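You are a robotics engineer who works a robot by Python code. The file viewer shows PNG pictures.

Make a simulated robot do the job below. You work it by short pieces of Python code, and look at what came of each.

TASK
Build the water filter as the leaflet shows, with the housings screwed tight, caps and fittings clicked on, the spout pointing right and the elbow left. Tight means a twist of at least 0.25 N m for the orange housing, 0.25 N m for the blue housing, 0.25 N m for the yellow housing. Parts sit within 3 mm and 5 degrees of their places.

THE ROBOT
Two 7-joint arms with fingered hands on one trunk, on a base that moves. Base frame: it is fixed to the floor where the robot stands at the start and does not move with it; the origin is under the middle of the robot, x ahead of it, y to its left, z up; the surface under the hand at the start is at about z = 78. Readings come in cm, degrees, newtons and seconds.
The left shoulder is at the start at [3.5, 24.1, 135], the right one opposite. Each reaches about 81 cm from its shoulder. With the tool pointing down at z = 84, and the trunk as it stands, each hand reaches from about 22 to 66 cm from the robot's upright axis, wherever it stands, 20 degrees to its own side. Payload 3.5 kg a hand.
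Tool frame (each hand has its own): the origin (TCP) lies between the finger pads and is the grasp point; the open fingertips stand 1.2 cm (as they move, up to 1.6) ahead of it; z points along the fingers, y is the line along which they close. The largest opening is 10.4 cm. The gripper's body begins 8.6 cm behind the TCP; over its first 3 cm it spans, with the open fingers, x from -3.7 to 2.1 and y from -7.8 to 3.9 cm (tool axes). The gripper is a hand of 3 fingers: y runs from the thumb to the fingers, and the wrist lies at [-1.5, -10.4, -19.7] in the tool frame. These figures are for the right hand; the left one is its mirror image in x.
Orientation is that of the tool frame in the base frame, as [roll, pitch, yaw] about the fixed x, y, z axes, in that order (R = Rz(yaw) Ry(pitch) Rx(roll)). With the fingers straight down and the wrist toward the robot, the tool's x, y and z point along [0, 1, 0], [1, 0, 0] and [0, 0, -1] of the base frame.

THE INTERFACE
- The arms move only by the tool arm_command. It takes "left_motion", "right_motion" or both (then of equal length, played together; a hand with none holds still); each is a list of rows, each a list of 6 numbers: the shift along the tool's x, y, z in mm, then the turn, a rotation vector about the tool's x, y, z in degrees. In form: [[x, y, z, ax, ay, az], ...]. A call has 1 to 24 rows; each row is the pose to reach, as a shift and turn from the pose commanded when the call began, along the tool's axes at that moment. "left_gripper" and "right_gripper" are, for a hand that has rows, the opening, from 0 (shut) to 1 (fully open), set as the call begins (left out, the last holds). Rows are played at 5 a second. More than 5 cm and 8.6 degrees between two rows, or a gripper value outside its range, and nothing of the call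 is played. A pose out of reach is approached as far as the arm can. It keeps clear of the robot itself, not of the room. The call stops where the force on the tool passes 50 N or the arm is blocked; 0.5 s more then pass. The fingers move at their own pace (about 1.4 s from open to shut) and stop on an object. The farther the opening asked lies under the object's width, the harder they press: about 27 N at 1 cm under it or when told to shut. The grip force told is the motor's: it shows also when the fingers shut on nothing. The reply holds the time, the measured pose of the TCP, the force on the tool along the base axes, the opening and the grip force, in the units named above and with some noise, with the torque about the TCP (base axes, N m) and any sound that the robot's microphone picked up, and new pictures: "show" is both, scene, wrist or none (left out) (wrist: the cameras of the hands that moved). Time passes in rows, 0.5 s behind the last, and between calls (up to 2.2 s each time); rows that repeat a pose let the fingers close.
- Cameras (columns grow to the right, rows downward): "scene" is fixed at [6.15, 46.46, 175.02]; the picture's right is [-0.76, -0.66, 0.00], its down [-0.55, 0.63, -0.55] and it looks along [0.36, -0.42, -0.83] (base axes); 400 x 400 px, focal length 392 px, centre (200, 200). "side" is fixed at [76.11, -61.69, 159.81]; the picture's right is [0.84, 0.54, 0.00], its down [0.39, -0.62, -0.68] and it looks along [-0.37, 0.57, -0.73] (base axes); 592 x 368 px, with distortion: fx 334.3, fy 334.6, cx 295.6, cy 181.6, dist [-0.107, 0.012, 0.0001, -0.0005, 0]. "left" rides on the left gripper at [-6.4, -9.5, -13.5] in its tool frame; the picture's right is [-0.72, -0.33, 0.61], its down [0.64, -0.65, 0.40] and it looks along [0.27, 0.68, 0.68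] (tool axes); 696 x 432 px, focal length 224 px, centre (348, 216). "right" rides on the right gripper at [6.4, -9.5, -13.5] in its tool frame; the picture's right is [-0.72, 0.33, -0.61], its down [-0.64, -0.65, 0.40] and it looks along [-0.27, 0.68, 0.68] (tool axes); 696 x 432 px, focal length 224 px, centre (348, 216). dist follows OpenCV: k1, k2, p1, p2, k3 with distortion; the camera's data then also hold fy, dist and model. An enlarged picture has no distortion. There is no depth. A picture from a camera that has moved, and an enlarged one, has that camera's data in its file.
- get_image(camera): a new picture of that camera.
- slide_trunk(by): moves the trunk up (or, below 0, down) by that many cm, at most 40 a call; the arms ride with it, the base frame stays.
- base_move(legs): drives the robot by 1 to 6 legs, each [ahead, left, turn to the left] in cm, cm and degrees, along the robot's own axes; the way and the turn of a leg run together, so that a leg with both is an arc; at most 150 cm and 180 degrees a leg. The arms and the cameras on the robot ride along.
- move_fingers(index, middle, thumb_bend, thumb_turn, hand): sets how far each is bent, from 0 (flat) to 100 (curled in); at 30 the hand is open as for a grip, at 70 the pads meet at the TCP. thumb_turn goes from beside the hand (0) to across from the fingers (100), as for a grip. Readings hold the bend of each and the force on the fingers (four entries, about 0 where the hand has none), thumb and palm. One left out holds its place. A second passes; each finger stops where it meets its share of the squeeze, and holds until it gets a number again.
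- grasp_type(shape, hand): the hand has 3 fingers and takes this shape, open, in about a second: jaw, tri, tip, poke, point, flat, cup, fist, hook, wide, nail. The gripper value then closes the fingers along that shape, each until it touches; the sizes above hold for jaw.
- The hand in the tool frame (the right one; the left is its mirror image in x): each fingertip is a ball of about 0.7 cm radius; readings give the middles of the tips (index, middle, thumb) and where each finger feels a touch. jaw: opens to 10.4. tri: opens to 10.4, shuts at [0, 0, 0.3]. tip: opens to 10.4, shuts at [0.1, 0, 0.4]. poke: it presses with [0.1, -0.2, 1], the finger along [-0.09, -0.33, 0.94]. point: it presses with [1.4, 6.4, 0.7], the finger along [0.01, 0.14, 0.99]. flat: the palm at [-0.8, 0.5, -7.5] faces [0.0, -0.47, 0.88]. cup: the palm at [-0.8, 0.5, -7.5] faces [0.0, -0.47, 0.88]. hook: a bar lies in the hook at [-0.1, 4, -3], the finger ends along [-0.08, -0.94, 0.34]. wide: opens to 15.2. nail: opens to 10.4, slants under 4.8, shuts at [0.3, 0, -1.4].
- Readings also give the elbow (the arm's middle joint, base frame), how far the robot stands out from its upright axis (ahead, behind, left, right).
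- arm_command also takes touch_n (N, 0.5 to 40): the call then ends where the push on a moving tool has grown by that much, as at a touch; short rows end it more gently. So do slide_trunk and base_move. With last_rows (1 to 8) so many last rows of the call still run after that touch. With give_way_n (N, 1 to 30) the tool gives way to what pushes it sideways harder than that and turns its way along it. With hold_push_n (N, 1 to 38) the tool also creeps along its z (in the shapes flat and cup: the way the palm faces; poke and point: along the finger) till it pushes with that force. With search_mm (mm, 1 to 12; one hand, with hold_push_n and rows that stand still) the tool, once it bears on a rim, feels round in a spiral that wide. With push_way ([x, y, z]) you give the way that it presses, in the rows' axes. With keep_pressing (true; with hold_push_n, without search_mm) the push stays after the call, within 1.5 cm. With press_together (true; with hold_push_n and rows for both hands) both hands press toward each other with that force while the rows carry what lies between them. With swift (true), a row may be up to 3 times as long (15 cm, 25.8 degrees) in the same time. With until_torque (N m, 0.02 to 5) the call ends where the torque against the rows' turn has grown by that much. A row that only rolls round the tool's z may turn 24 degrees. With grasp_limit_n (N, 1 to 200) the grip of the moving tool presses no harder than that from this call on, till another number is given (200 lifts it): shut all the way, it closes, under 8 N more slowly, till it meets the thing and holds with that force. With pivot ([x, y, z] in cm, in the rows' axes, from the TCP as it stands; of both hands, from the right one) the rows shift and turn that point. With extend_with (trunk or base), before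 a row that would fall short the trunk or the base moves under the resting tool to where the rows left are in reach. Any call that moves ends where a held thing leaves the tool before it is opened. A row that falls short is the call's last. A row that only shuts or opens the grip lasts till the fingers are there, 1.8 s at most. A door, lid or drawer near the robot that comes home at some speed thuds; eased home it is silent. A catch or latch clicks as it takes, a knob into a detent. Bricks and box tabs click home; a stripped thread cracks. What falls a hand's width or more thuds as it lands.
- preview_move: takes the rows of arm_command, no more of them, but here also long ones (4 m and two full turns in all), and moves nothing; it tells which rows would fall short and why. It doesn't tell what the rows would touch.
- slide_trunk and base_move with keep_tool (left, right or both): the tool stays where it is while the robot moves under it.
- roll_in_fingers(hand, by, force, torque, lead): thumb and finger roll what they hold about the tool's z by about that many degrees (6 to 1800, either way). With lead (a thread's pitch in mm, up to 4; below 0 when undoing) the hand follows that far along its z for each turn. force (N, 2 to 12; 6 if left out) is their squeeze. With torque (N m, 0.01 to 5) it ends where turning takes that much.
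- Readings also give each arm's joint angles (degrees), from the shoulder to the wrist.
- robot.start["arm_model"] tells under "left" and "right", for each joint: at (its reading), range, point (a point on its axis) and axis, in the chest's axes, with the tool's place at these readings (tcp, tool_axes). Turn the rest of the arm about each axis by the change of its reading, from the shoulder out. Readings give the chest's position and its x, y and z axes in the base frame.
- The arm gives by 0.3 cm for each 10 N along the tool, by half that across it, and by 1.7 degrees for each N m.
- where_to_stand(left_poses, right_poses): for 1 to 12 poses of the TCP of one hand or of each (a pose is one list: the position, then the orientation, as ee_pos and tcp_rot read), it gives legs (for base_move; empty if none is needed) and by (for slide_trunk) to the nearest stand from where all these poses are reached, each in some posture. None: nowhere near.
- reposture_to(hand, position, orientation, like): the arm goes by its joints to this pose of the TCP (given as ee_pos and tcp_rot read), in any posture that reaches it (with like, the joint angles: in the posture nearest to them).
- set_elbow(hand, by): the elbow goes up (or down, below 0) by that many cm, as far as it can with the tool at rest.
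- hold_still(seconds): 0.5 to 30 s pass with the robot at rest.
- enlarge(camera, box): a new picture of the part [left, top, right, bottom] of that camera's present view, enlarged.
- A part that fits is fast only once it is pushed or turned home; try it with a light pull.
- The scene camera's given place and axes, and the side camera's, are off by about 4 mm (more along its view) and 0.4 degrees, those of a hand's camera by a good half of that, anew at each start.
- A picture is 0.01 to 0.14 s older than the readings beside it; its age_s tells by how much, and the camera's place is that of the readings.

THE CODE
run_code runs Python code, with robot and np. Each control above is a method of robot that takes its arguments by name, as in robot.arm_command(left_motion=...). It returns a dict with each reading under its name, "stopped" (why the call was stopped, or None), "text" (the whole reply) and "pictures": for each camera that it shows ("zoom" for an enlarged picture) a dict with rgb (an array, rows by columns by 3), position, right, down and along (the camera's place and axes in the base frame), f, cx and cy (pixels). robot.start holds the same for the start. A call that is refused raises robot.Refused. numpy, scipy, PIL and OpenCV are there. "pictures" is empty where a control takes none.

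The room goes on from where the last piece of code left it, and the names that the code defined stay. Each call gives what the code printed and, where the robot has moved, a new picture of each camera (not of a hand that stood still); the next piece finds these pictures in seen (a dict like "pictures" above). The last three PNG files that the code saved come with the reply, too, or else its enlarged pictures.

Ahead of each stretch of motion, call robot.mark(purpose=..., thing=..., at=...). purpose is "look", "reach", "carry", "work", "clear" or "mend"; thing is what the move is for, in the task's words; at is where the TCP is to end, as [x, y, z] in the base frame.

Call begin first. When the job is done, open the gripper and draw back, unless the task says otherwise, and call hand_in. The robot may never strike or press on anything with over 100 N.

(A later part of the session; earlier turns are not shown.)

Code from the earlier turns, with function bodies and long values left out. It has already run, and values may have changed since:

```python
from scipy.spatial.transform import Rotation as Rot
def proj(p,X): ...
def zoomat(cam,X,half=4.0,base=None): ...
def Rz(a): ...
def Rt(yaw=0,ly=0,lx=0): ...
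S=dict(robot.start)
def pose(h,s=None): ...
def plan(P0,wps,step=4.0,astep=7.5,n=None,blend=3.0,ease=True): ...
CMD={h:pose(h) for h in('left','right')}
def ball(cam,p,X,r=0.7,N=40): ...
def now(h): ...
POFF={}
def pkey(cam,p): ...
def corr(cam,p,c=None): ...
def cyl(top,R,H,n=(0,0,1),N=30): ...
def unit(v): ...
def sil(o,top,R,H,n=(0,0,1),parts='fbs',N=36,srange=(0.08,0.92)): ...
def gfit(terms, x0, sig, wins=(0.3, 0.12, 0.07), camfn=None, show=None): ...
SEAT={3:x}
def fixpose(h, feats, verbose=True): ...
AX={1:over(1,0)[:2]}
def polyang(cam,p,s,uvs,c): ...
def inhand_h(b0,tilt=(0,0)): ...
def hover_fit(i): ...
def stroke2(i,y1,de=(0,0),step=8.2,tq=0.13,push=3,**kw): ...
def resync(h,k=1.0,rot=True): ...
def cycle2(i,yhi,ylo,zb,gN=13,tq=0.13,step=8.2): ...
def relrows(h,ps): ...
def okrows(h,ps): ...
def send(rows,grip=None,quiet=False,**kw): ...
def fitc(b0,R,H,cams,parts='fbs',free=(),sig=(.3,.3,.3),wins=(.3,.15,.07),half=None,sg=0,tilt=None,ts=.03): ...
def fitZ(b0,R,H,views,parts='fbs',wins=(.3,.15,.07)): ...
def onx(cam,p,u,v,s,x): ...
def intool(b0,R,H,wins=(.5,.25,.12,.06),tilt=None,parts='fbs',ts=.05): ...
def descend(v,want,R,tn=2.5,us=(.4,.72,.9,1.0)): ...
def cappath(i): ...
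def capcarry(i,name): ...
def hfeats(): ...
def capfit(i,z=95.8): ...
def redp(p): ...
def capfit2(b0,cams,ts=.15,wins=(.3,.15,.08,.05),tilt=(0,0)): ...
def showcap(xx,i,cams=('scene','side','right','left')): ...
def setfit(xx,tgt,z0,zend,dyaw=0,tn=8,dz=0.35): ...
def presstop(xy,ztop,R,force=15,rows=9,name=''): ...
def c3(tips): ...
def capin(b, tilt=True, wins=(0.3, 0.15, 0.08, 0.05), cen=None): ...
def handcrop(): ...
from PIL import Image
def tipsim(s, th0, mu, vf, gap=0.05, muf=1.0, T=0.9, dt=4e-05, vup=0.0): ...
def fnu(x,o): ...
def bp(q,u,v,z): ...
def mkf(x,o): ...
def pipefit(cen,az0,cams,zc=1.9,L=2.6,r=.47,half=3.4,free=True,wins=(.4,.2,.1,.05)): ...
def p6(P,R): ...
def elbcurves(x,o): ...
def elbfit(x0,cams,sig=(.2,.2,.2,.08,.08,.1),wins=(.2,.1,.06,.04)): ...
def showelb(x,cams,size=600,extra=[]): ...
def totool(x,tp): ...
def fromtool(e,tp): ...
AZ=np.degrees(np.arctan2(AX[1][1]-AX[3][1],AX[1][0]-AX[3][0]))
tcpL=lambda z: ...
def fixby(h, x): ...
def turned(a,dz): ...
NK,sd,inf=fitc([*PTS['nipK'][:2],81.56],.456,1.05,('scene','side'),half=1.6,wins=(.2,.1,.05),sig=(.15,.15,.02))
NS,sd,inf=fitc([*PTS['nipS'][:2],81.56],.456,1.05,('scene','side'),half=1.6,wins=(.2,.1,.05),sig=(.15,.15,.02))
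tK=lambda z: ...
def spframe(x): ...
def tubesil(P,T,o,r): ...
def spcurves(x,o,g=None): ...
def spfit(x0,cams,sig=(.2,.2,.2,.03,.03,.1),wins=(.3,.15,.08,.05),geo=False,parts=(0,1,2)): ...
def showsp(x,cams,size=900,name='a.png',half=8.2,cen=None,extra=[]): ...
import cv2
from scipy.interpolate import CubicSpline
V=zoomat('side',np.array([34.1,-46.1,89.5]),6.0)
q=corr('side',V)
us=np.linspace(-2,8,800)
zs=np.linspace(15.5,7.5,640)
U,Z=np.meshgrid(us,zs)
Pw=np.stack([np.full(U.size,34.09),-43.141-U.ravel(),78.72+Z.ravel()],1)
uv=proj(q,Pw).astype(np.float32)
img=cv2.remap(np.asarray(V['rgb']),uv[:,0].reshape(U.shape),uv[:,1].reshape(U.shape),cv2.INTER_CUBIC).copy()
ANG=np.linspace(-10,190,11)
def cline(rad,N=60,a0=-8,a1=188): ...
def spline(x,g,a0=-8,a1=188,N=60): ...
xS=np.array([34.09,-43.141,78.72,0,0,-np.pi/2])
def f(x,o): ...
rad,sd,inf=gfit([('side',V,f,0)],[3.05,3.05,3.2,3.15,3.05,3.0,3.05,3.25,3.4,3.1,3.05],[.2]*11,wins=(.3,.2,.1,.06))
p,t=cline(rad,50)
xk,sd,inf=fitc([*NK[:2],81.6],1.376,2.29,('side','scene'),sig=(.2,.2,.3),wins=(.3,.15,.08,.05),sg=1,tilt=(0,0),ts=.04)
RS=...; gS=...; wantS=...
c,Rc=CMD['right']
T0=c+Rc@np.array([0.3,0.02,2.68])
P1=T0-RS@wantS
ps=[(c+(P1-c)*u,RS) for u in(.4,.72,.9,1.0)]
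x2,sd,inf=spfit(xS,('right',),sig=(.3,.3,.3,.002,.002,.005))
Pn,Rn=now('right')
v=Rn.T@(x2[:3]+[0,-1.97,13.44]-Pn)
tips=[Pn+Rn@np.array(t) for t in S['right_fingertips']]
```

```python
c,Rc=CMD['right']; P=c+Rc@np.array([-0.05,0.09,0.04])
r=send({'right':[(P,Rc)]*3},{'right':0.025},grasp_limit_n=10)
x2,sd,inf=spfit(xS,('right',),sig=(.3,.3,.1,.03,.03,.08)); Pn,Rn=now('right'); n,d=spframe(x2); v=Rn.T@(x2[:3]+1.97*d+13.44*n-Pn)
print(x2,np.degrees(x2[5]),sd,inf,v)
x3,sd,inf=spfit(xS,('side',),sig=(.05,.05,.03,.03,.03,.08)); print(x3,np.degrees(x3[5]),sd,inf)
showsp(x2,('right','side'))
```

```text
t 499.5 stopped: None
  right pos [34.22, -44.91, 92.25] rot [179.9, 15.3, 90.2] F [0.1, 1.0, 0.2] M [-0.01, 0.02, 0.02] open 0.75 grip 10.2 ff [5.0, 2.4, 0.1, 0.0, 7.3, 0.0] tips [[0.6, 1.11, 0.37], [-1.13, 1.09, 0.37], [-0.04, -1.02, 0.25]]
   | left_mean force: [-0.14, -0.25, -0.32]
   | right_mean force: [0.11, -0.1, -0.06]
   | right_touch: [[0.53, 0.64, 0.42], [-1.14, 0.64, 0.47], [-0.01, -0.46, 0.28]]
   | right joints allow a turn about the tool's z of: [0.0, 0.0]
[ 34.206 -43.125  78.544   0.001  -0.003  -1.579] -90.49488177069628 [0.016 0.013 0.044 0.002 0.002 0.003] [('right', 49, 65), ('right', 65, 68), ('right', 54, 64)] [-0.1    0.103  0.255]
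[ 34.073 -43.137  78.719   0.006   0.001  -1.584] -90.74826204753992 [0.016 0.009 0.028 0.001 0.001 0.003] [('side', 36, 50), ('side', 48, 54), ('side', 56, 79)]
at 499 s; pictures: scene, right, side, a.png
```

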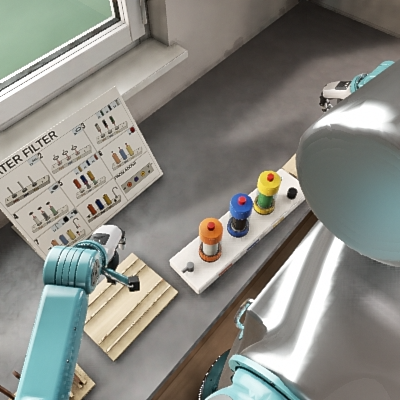

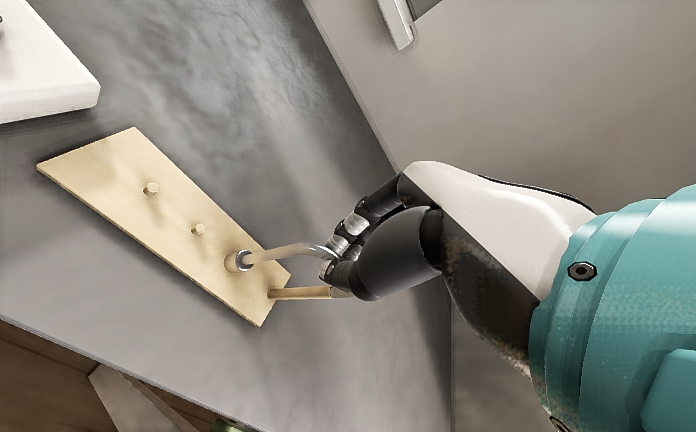

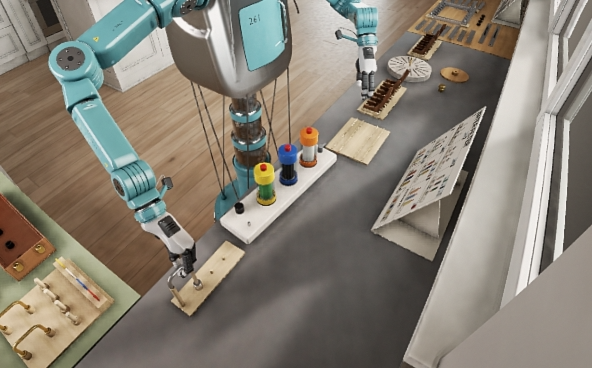

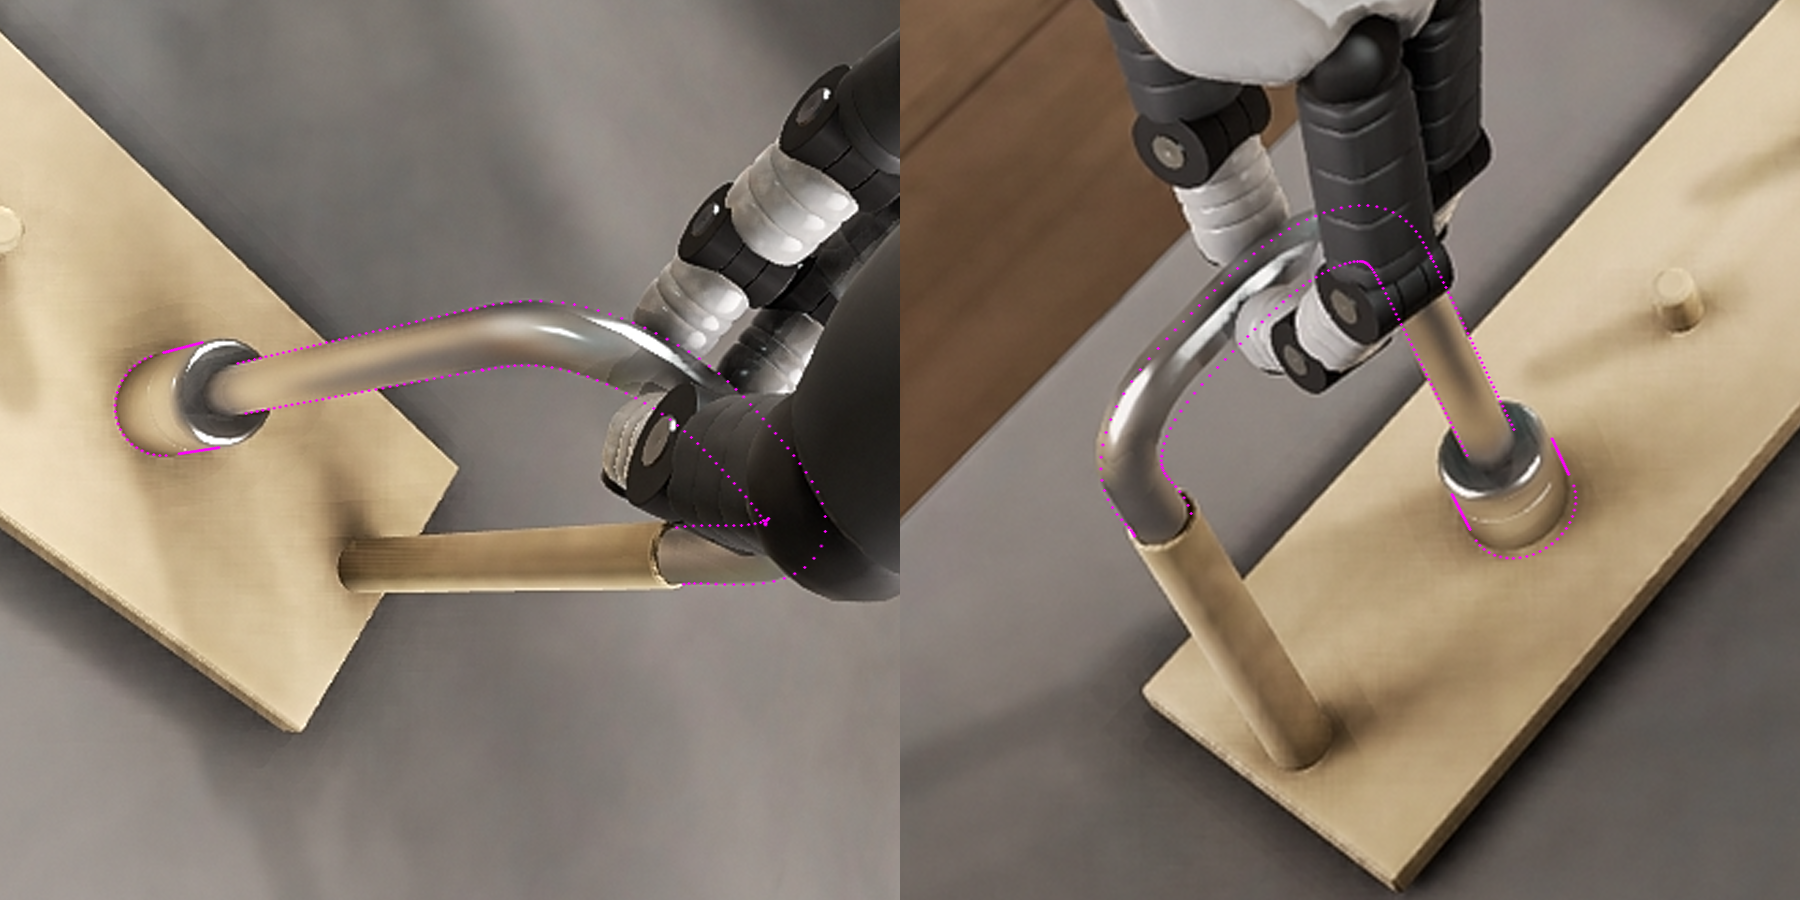

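```python
def sp_intool(e0,wins=(.4,.2,.1,.05)):
    T=now('right'); x,sd,inf=spfit(fromtool(e0,T),('right',),sig=(.4,.4,.1,.05,.05,.08),wins=wins); return totool(x,T),x,inf
sT=totool(x2,(Pn,Rn)); print(sT[0])
print(resync('right',0.6)); c,Rc=CMD['right']
robot.mark(purpose='carry',thing='spout to the far right nipple',at=[34.2,-23.5,95.2])
ps=[(c+[0,0,z],Rc) for z in(.15,.45,.9,1.5,2.1)]; assert okrows('right',ps)
send({'right':ps})
sT2,x4,inf=sp_intool(sT); print(sT2[0],x4,np.degrees(x4[5]),inf)
print('turn in hand',Rot.from_matrix(sT2[1]@sT[1].T).as_rotvec(degrees=True))
if np.linalg.norm(sT2[0]-sT[0])<0.6 and S['right_finger forces'][4]>4:
    QS=Rz(AZ-180); RS2=QS@sT2[1].T; tS=lambda z: np.array([*NS[:2],z])-RS2@sT2[0]
    c,Rc=CMD['right']
    wps=[(c+[0,1,3.8],Rc,3),(tS(84.6)+[0,-1.5,0],RS2,1.5),(tS(83.5),RS2)]
    ps=plan(CMD['right'],wps,step=2.6); ps=[(c+(ps[0][0]-c)*.35,Rc)]+ps; print(len(ps)); assert okrows('right',ps)
    send({'right':ps}); print(resync('right'),S['right_elbow'],S['right_joint angles'])
    tp=fixpose('right',hfeats()+[(NK,1.376,2.29,'fbs',1)])
    x5,sd,inf=spfit(fromtool(sT2,tp),('right','side'),sig=(.4,.4,.2,.05,.05,.08),wins=(.4,.2,.1,.05)); print(x5,np.degrees(x5[5]),sd,inf,NS)
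    sT3=totool(x5,tp); print(sT3[0],'turn in hand',Rot.from_matrix(sT3[1]@sT2[1].T).as_rotvec(degrees=True))
    showsp(x5,('right','side'),extra=cyl(NS+[0,0,1.05],.456,1.05,N=12))
else: showsp(x4,('right','side'))
```

```text
[ 5.379  0.074 12.685]
(array([-0.09,  0.17, -0.11]), array([-0.28, -0.15,  0.21]))
t 500.9 stopped: None
  right pos [34.17, -45.0, 94.54] rot [180.0, 15.3, 90.2] F [-0.4, -0.1, -1.6] M [-0.02, 0.01, 0.01] open 0.71 grip 9.8 ff [5.5, 3.1, 0.0, 0.1, 8.8, 0.1] tips [[0.64, 0.97, 0.4], [-0.95, 1.01, 0.41], [-0.04, -1.02, 0.25]]
   | right_touch: [[0.61, 0.51, 0.4], [-1.03, 0.53, 0.42], [-0.09, -0.47, 0.34]]
   | right joints allow a turn about the tool's z of: [0.0, 0.0]
[ 5.164 -0.156 12.845] [ 33.906 -43.293  80.717   0.022   0.012  -1.597] -91.48329054914575 [('right', 60, 66), ('right', 62, 64), ('right', 62, 69)]
turn in hand [ 1.338 -0.983  0.587]
12
t 503.8 stopped: None
  right pos [34.14, -23.16, 97.42] rot [178.7, 14.4, 85.4] F [-0.2, -0.1, -0.6] M [-0.03, 0.01, 0.02] open 0.71 grip 9.7 ff [5.4, 3.1, 0.1, 0.0, 8.5, 0.1] tips [[0.64, 0.97, 0.4], [-0.95, 1.01, 0.41], [-0.04, -1.02, 0.25]]
   | right_touch: [[0.51, 0.52, 0.4], [-1.04, 0.47, 0.36], [0.07, -0.46, 0.39]]
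   | right joints allow a turn about the tool's z of: [240.0, -140.0]
(array([-0.01,  0.21,  0.16]), array([0.01, 0.02, 0.25])) [-2.48, -29.31, 118.91] [-27.8, 56.1, 7.9, 127.7, 18.3, -63.4, 34.4]
cam offset [-0.035 -0.125  0.113  0.015  0.02  -0.012] sd [0.029 0.032 0.02 ] [(36, 36), (36, 36), (115, 136)] tcp-cmd [-0.093 -0.132  0.085] rot [-0.093 -0.101  0.001]
[ 34.188 -21.705  83.776   0.004   0.017  -1.674] -95.8896689184606 [0.006 0.006 0.009 0.001 0.001 0.002] [('right', 67, 67), ('right', 63, 64), ('right', 57, 70), ('side', 7, 23), ('side', 8, 52), ('side', 52, 82)] [ 34.395 -21.609  81.545]
[ 4.994 -0.263 12.852] turn in hand [ 0.252 -0.912 -0.094]
at 504 s; pictures: scene, right, side, a.png
```

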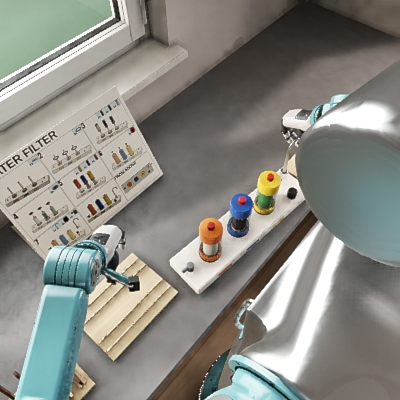

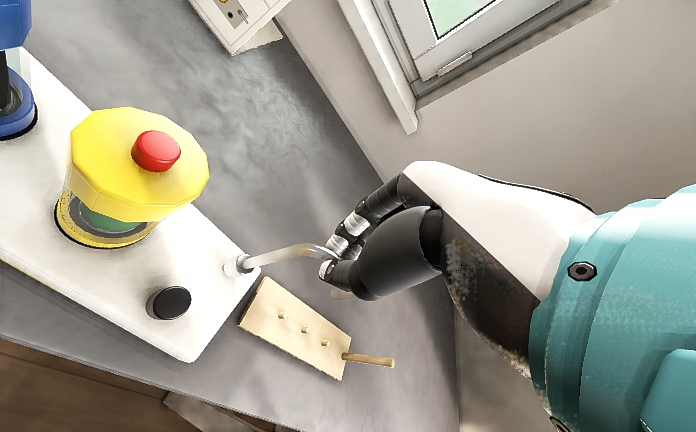

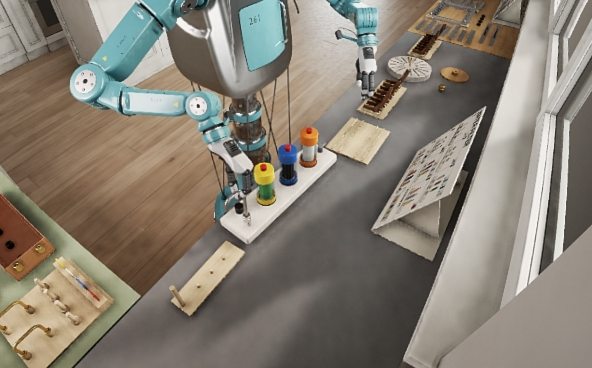

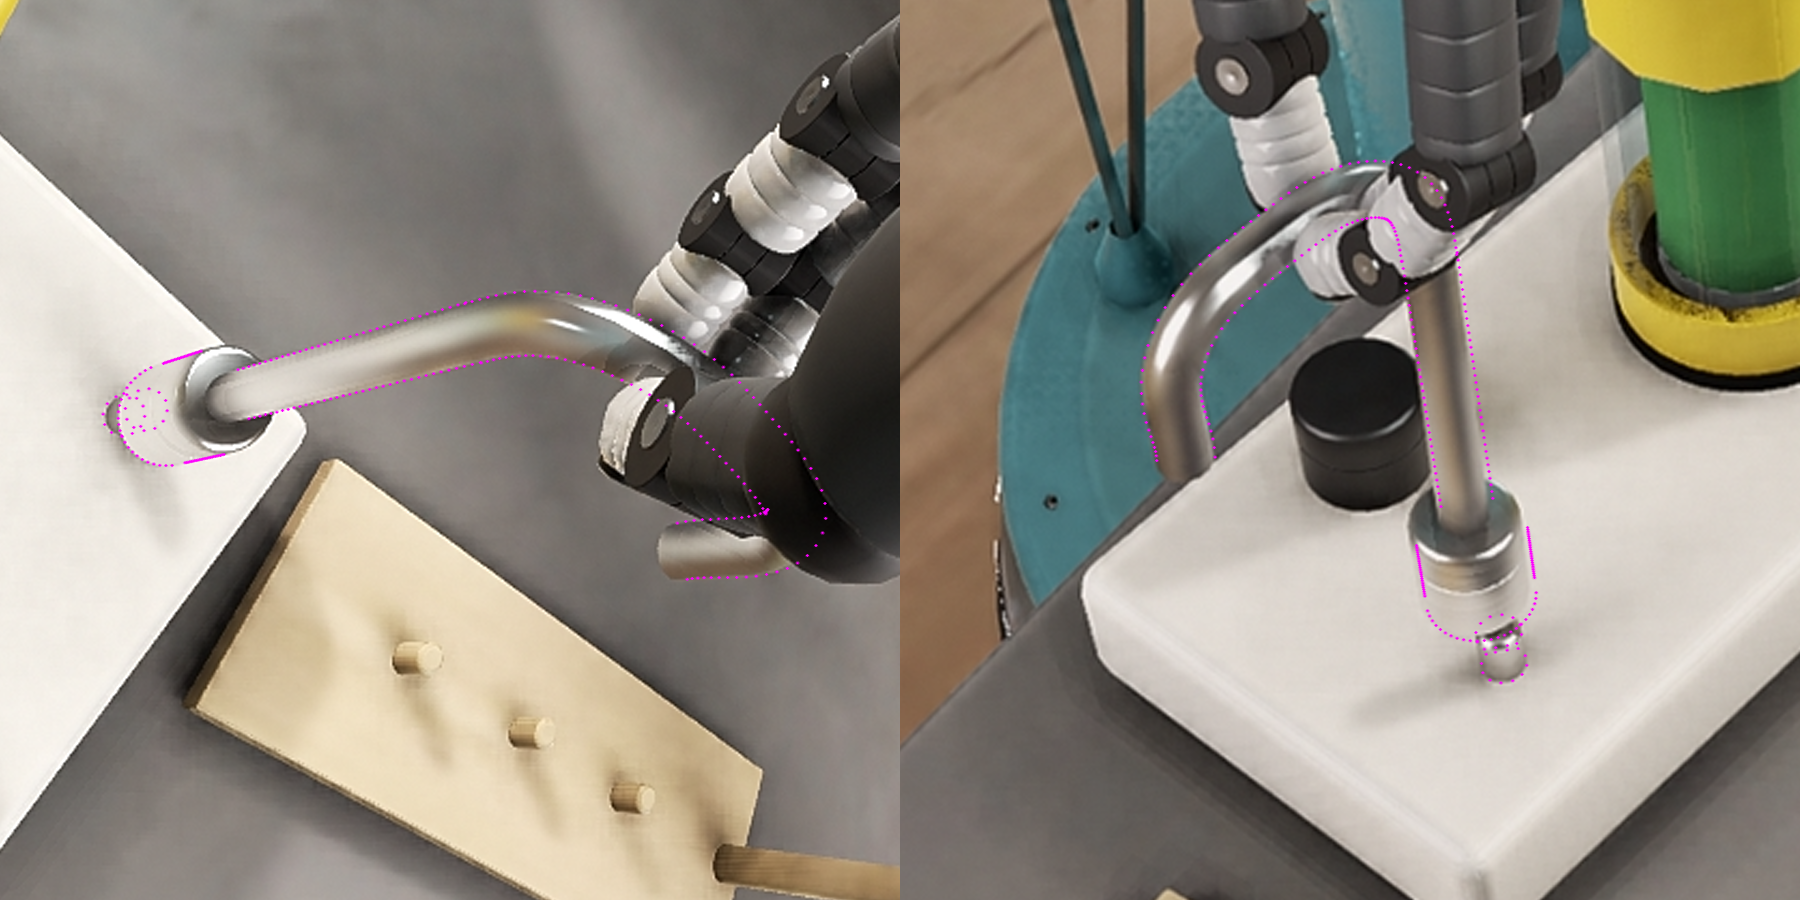

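```python
b=robot.get_image(camera='right')['pictures']['right']; k=pkey('right',b); print(POFF[k])
P0=POFF[k].copy(); T_=[]
def addf(c,R,H,parts,sg,cam='right',half=None):
    p=zoomat(cam,c,half or R*1.7)
    T_.append((cam,p,(lambda x,o,c=c,R=R,H=H,parts=parts:(sil(o,c+[0,0,H],R,H,(0,0,1),parts),c+[0,0,H/2])),sg))
addf(np.array([*NK[:2],81.57]),1.376,2.29,'fbs',1); addf(np.array([*AX[3],82.08]),2.9,1.5,'b',0); addf(SEAT[3],2.99,.45,'b',1); addf(SEAT[2],2.99,.45,'b',1)
pn=zoomat('right',NS,1.5)
def nipb(x,o):
    C=sil(o,NS+[0,0,1.05],.456,1.05,(0,0,1),'b',N=30)[0]; return [C[6:-6]],NS+[0,0,.5]
T_+=[('right',pn,nipb,1)]*2
n,d=spframe(x5)
for c,ks in(('right',(0,1,2)),('side',(1,2)),('scene',(1,))):
    for kk in ks:
        cen,half=((x5[:3]+1.1*n,2.2),(x5[:3]+6.7*n,4.8),(x5[:3]+12*n+3*d,4.4))[kk]
        def f(x,o,kk=kk):
            y=x[6:]; n,d=spframe(y); return spcurves(y,o)[kk],y[:3]+(1.1*n,6.7*n,10.5*n+3*d)[kk]
        T_.append((c,zoomat(c,cen,half),f,0))
for c in('right','side','scene'):
    def f(x,o):
        y=x[6:]; n,d=spframe(y); return sil(o,y[:3]+2.3*n,1.08,2.3,n,'s',N=16,srange=(.1,.45)),y[:3]+1.7*n
    T_.append((c,zoomat(c,x5[:3]+1.7*n,2.0),f,0))
def cf(x,cam,p):
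    POFF[k]=x[:6]; return corr(cam,p)
xj,sd,inf=gfit(T_,[*P0*.5,*(x5+[-.05,-.05,0,0,0,0])],[.1,.1,.1,.07,.07,.07,.3,.3,.2,.03,.03,.05],wins=(.25,.15,.08,.05),camfn=cf); POFF[k]=xj[:6]
x6=xj[6:]; print(xj[:6],x6,np.degrees(x6[5]),sd[6:],inf)
showsp(x6,('right','side','scene'),size=640,half=3.0,cen=x6[:3]+[0,0,.8],extra=cyl(NS+[0,0,1.05],.456,1.05,N=16))
```

```text
[-0.035 -0.125  0.113  0.015  0.02  -0.012]
[-0.056 -0.148  0.131 -0.032  0.019  0.103] [ 33.932 -21.526  83.789   0.021   0.003  -1.673] -95.85889495557683 [0.01  0.012 0.014 0.001 0.001 0.002] [('right', 100, 129), ('right', 36, 36), ('right', 36, 36), ('right', 14, 14), ('right', 5, 12), ('right', 5, 12), ('right', 41, 50), ('right', 55, 64), ('right', 56, 66), ('side', 28, 53), ('side', 56, 82), ('scene', 59, 66), ('right', 30, 32), ('side', 0, 29), ('scene', 16, 31)]
at 504 s; pictures: a.png
```

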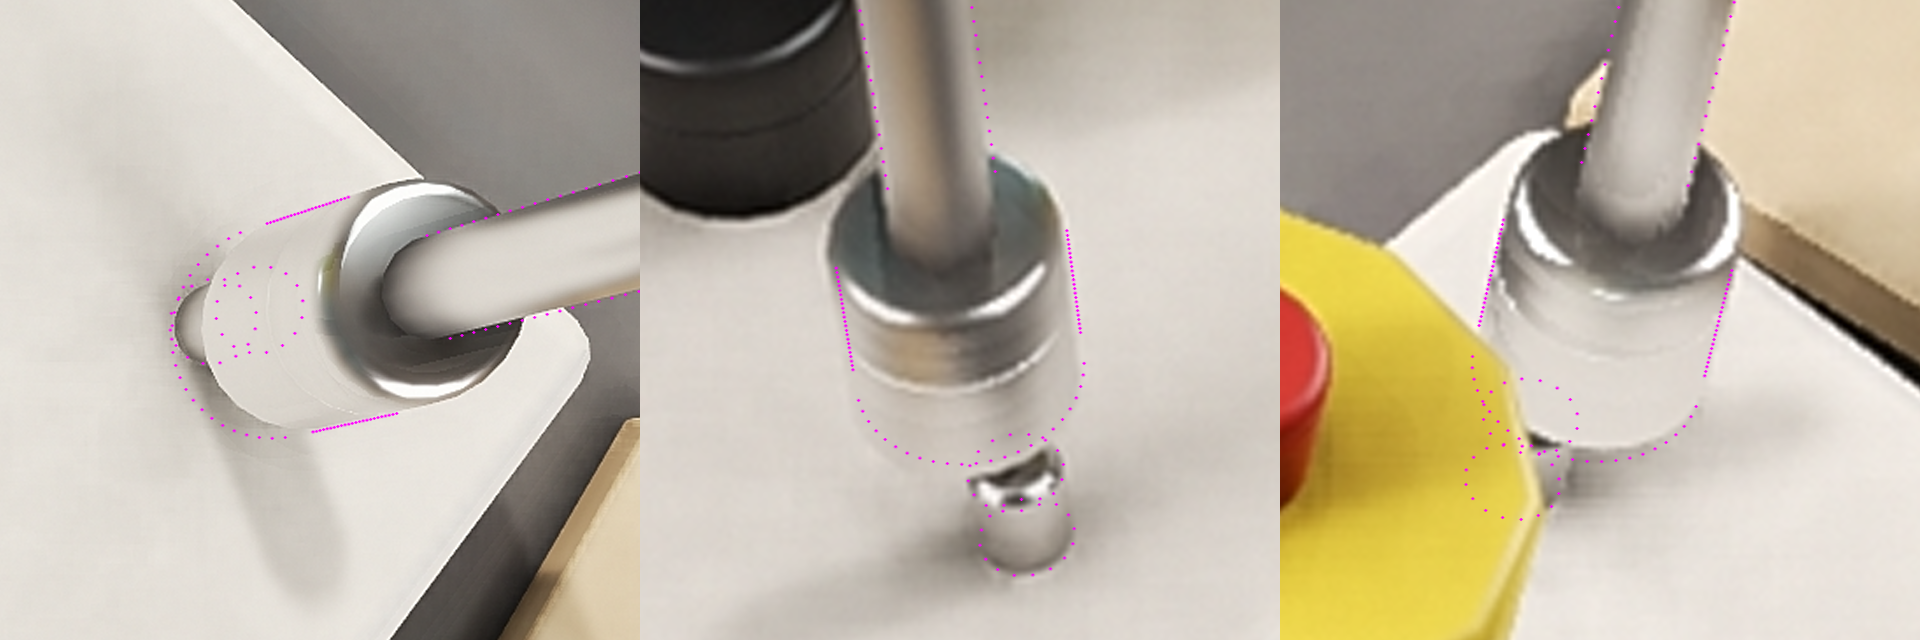

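```python
X=x6[:3]+[0,0,.8]; rows=[];rhs=[]
obs={'side':[((1,-.13),-5),((.13,1),3)],'scene':[((1,.2),5),((-.2,1),-12)],'right':[((.96,-.28),29),((.28,.96),-3)]}
for cam,L in obs.items():
    p=zoomat(cam,X,3.0); q=corr(cam,p); bb=proj(q,ball(cam,p,X,1.0)); pxcm=np.mean(np.linalg.norm(bb-proj(q,X),axis=1)); s=320/3.0/pxcm
    J=np.array([(proj(q,X+e*.1)[0]-proj(q,X)[0])*10*s for e in np.eye(3)]).T
    for dv,m in L: rows.append(unit(dv)@J); rhs.append(m)
dl,*_=np.linalg.lstsq(np.array(rows),np.array(rhs,float),rcond=None); print(dl,np.array(rows)@dl-rhs)
x7=x6.copy(); x7[:3]+=dl; x7[3:5]-=dl[:2]/12.5
print(x7)
xj2,sd,inf=gfit(T_,[*xj[:6],*x7],[.1,.1,.1,.07,.07,.07,.1,.1,.1,.02,.02,.05],wins=(.08,.05),camfn=cf); POFF[k]=xj2[:6]
x8=xj2[6:]; print(xj2[:6],x8,np.degrees(x8[5]),inf)
showsp(x8,('right','side','scene'),size=640,half=3.0,cen=x8[:3]+[0,0,.8],extra=cyl(NS+[0,0,1.05],.456,1.05,N=16))
```

```text
[ 0.08  -0.111  0.128] [ 2.475  0.245 -7.009 -7.651 -9.191  6.535]
[ 34.013 -21.637  83.917   0.015   0.012  -1.673]
[-0.044 -0.179  0.12  -0.015 -0.042  0.126] [ 33.989 -21.558  83.865   0.015   0.005  -1.661] -95.16124960233353 [('right', 102, 130), ('right', 36, 36), ('right', 36, 36), ('right', 14, 14), ('right', 6, 13), ('right', 6, 13), ('right', 52, 57), ('right', 59, 62), ('right', 46, 67), ('side', 31, 54), ('side', 52, 77), ('scene', 46, 66), ('right', 32, 32), ('side', 0, 28), ('scene', 1, 27)]
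at 504 s; pictures: a.png
```

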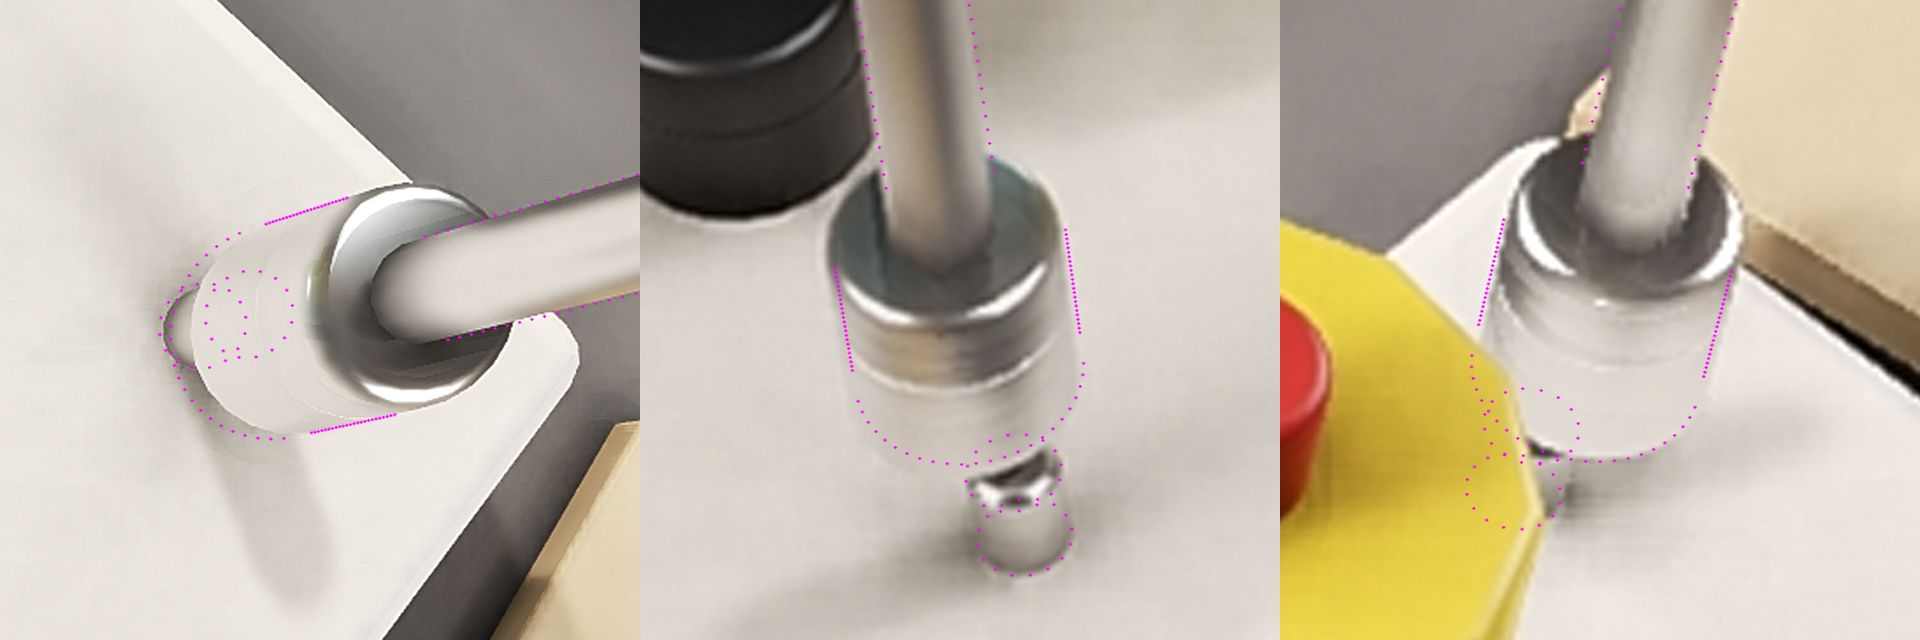

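```python
xx2=np.array([34.05,-21.69,83.84,0.011,0.012])
robot.mark(purpose='carry',thing='spout onto its nipple',at=[34.3,-23.2,95.4])
r,z=setfit(xx2,NS[:2],83.0,81.9,dyaw=-0.5,tn=2.5,dz=.25)
tp=fixpose('right',hfeats()+[(NK,1.376,2.29,'fbs',1)])
x9,sd,inf=spfit([*NS[:2],z,0,0,np.radians(AZ-180)],('right','side'),sig=(.15,.15,.2,.03,.03,.08),wins=(.3,.15,.08,.05)); print(x9,np.degrees(x9[5]),sd,inf,NS)
showsp(x9,('right','side','scene'),size=640,half=3.0,cen=x9[:3]+[0,0,.8],extra=cyl(NS+[0,0,1.05],.456,1.05,N=16),name='b.png')
showsp(x9,('right','side'))
```

```text
t 505.5 stopped: None
  right pos [34.25, -23.32, 95.48] rot [178.1, 13.7, 84.5] F [-0.6, -0.8, -1.0] M [-0.01, -0.01, -0.02] open 0.69 grip 9.6 ff [5.5, 2.4, 0.0, 0.0, 7.9, 0.0] tips [[0.64, 0.97, 0.4], [-1.16, 1.15, 0.35], [-0.04, -1.02, 0.25]]
   | right_touch: [[0.5, 0.45, 0.31], [-1.14, 0.43, 0.48], [0.02, -0.41, 0.33]]
   | right joints allow a turn about the tool's z of: [240.0, -50.0]
bottom z about 81.88696122697547 [-2.47, -28.46, 117.96]
cam offset [-0.086 -0.06   0.118 -0.036  0.023  0.062] sd [0.028 0.03  0.019] [(36, 36), (36, 36), (121, 138)] tcp-cmd [-0.074 -0.239  0.04 ] rot [-0.21   0.006 -0.241]
[ 34.399 -21.692  81.751   0.006   0.001  -1.687] -96.67015534547049 [0.006 0.007 0.011 0.001 0.001 0.002] [('right', 54, 67), ('right', 69, 69), ('right', 52, 64), ('side', 21, 53), ('side', 29, 53), ('side', 54, 83)] [ 34.395 -21.609  81.545]
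at 506 s; pictures: scene, right, side, b.png, a.png
```

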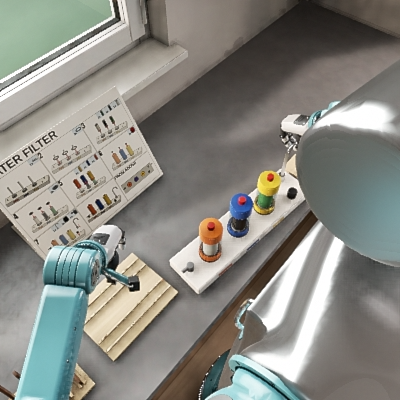

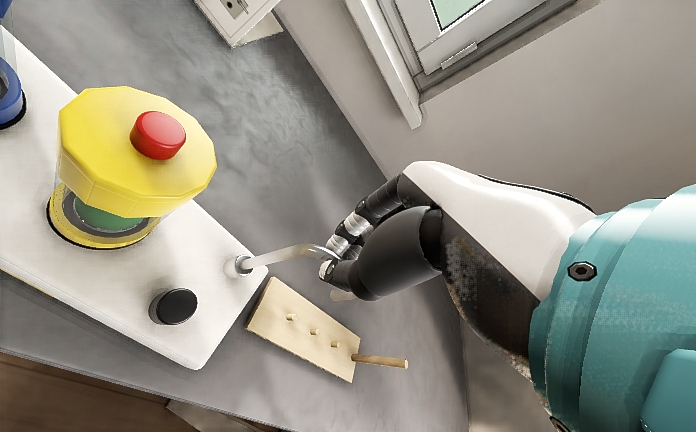

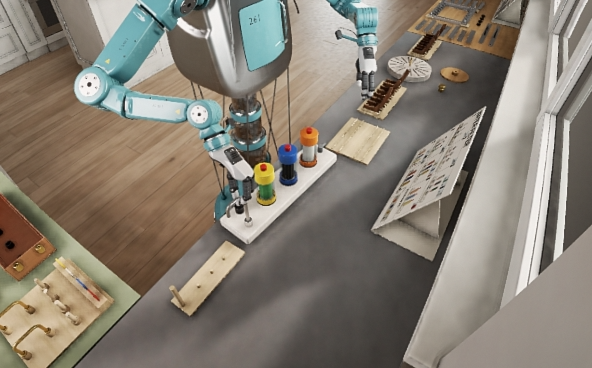

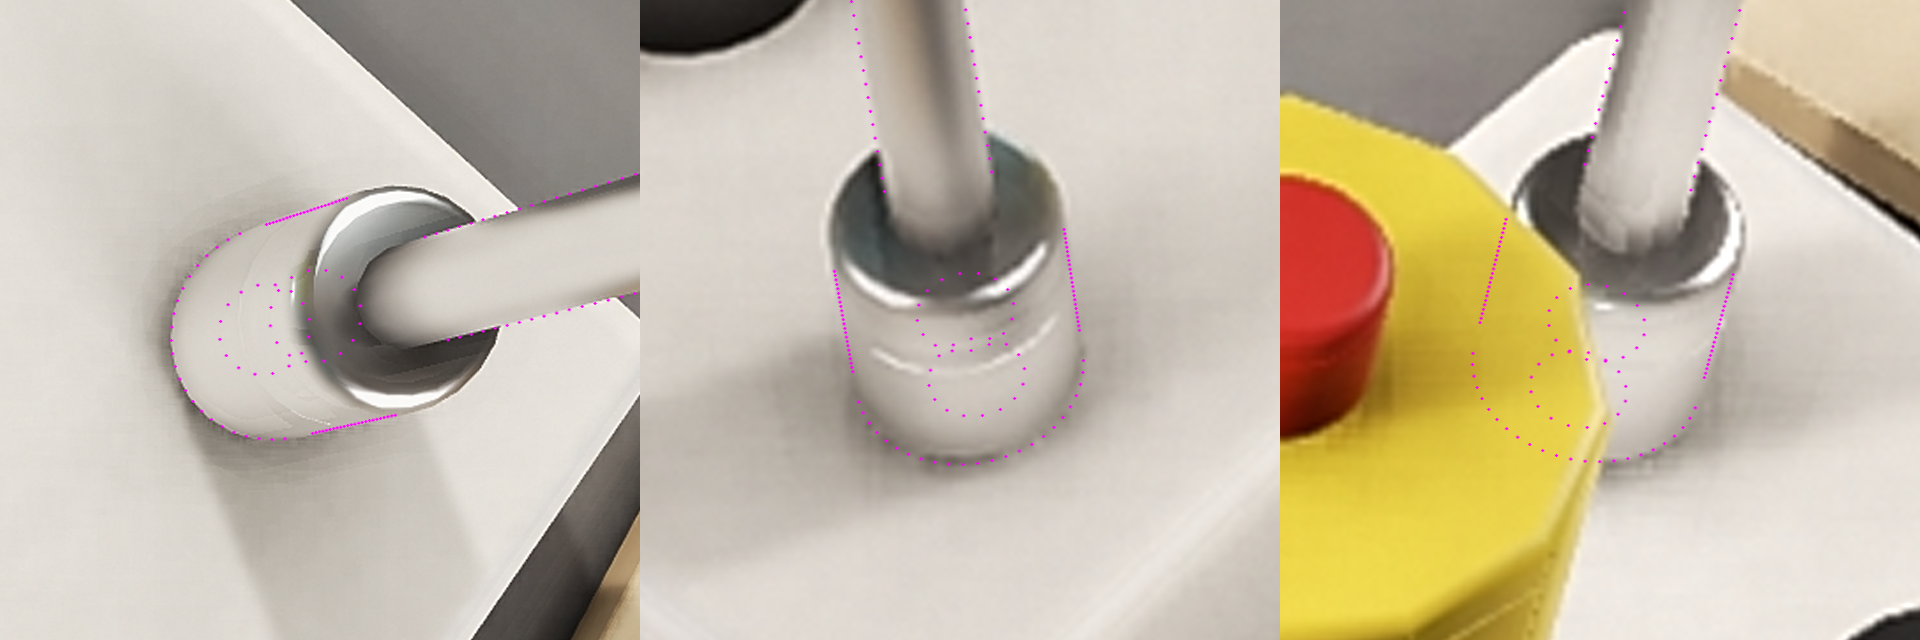

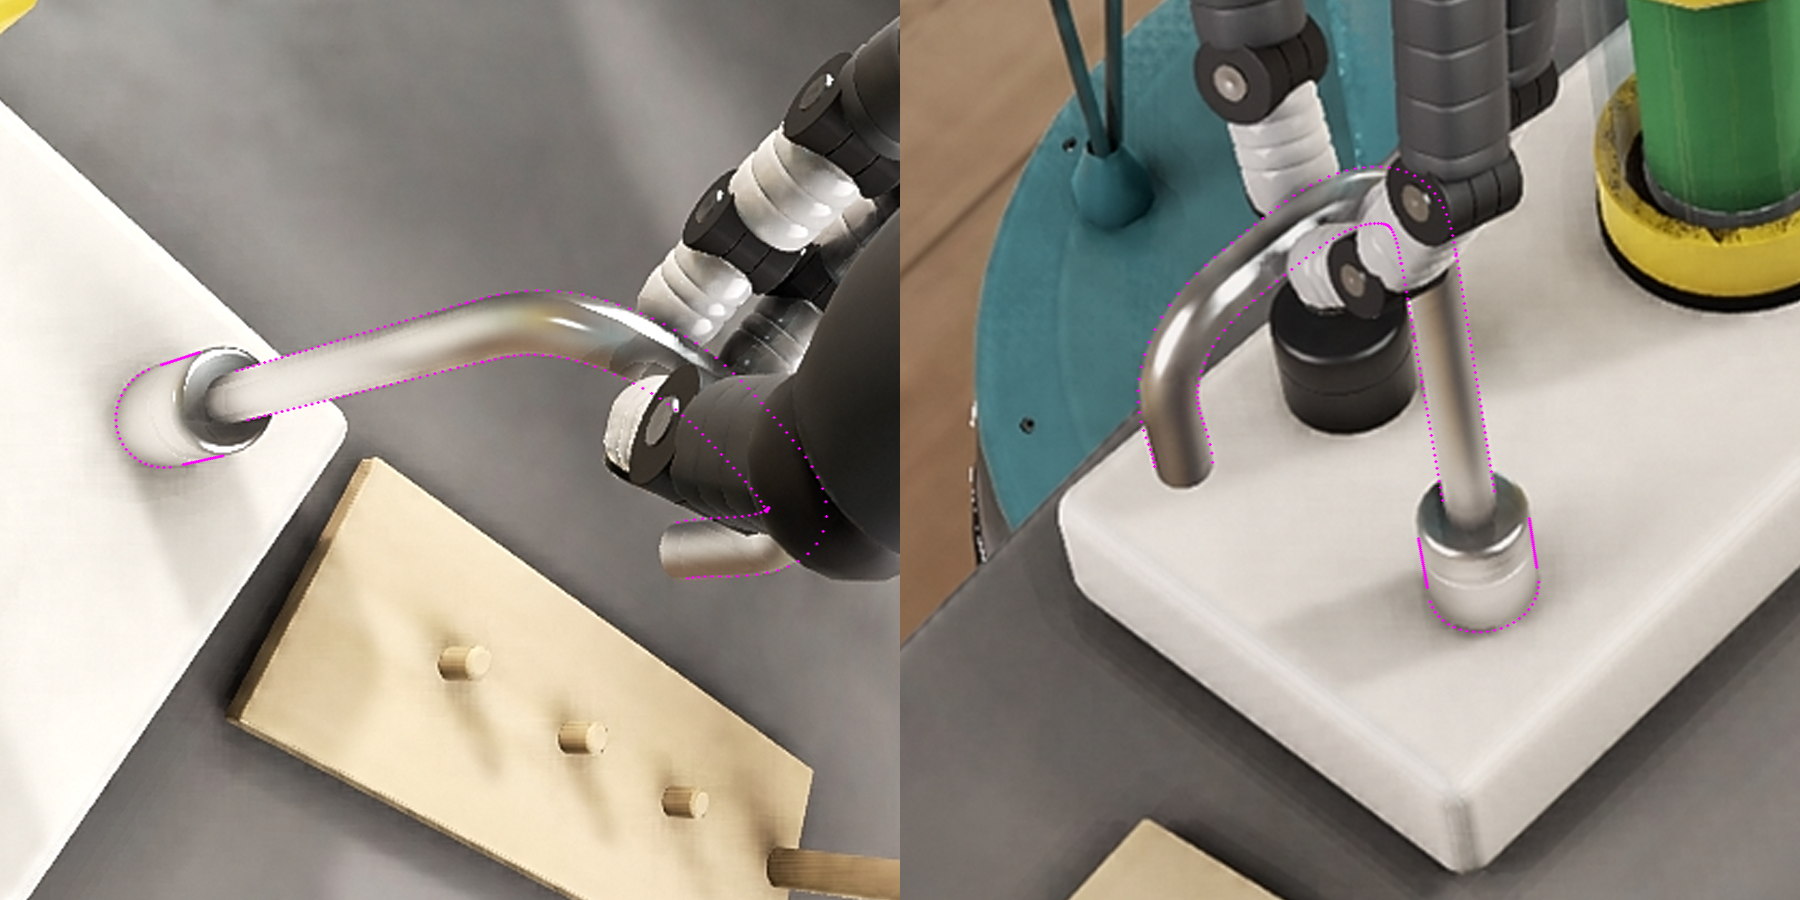

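```python
c,Rc=CMD['right']; piv=np.array([*NS[:2],c[2]])
robot.mark(purpose='work',thing='press the spout home',at=list(map(float,c-[0,0,.35])))
ps=[(piv+Rz(.5)@(c-piv)+[-.04,0,-z],Rz(.5)@Rc) for z in(.15,.3,.42,.54,.66,.78)]
r=send({'right':ps},touch_n=6.5)
tp=fixpose('right',hfeats()+[(NK,1.376,2.29,'fbs',1)])
x10,sd,inf=spfit([*NS[:2],81.56,0,0,np.radians(AZ-180)],('right','side'),sig=(.15,.15,.2,.03,.03,.08),wins=(.3,.15,.08,.05)); print(x10,np.degrees(x10[5]),sd,inf,NS)
showsp(x10,('right','side'))
```

```text
t 507.4 stopped: stopped in row 6 (right hand): the force on the tool changed by as much as was asked; the commanded pose now lies on the row's line, as far along as the tool got
  right pos [34.09, -23.39, 95.16] rot [178.0, 13.9, 85.0] F [-0.5, -0.5, 1.9] M [-0.03, 0.01, 0.04] open 0.69 grip 10.0 ff [6.1, 2.4, 0.0, 0.0, 9.3, 0.0] tips [[0.49, 1.05, 0.24], [-1.17, 1.04, 0.43], [-0.04, -1.02, 0.25]]
   | right_touch: [[0.47, 0.55, 0.39], [-1.19, 0.52, 0.44], [0.07, -0.5, 0.3]]
   | right joints allow a turn about the tool's z of: [240.0, -40.0]
   | heard: snap
   | stopped in row 6 (right hand): the force on the tool changed by as much as was asked; the commanded pose now lies on the row's line, as far along as the tool got
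cam offset [0.002 0.032 0.097 0.001 0.01  0.046] sd [0.027 0.029 0.019] [(36, 36), (36, 36), (115, 136)] tcp-cmd [-0.13  -0.194  0.035] rot [-0.115 -0.075 -0.268]
[ 34.408 -21.627  81.552  -0.004  -0.001  -1.675] -95.95719585623904 [0.006 0.005 0.008 0.001 0.001 0.002] [('right', 40, 66), ('right', 69, 69), ('right', 44, 62), ('side', 42, 61), ('side', 28, 53), ('side', 56, 85)] [ 34.395 -21.609  81.545]
at 507 s; pictures: scene, right, side, a.png
```

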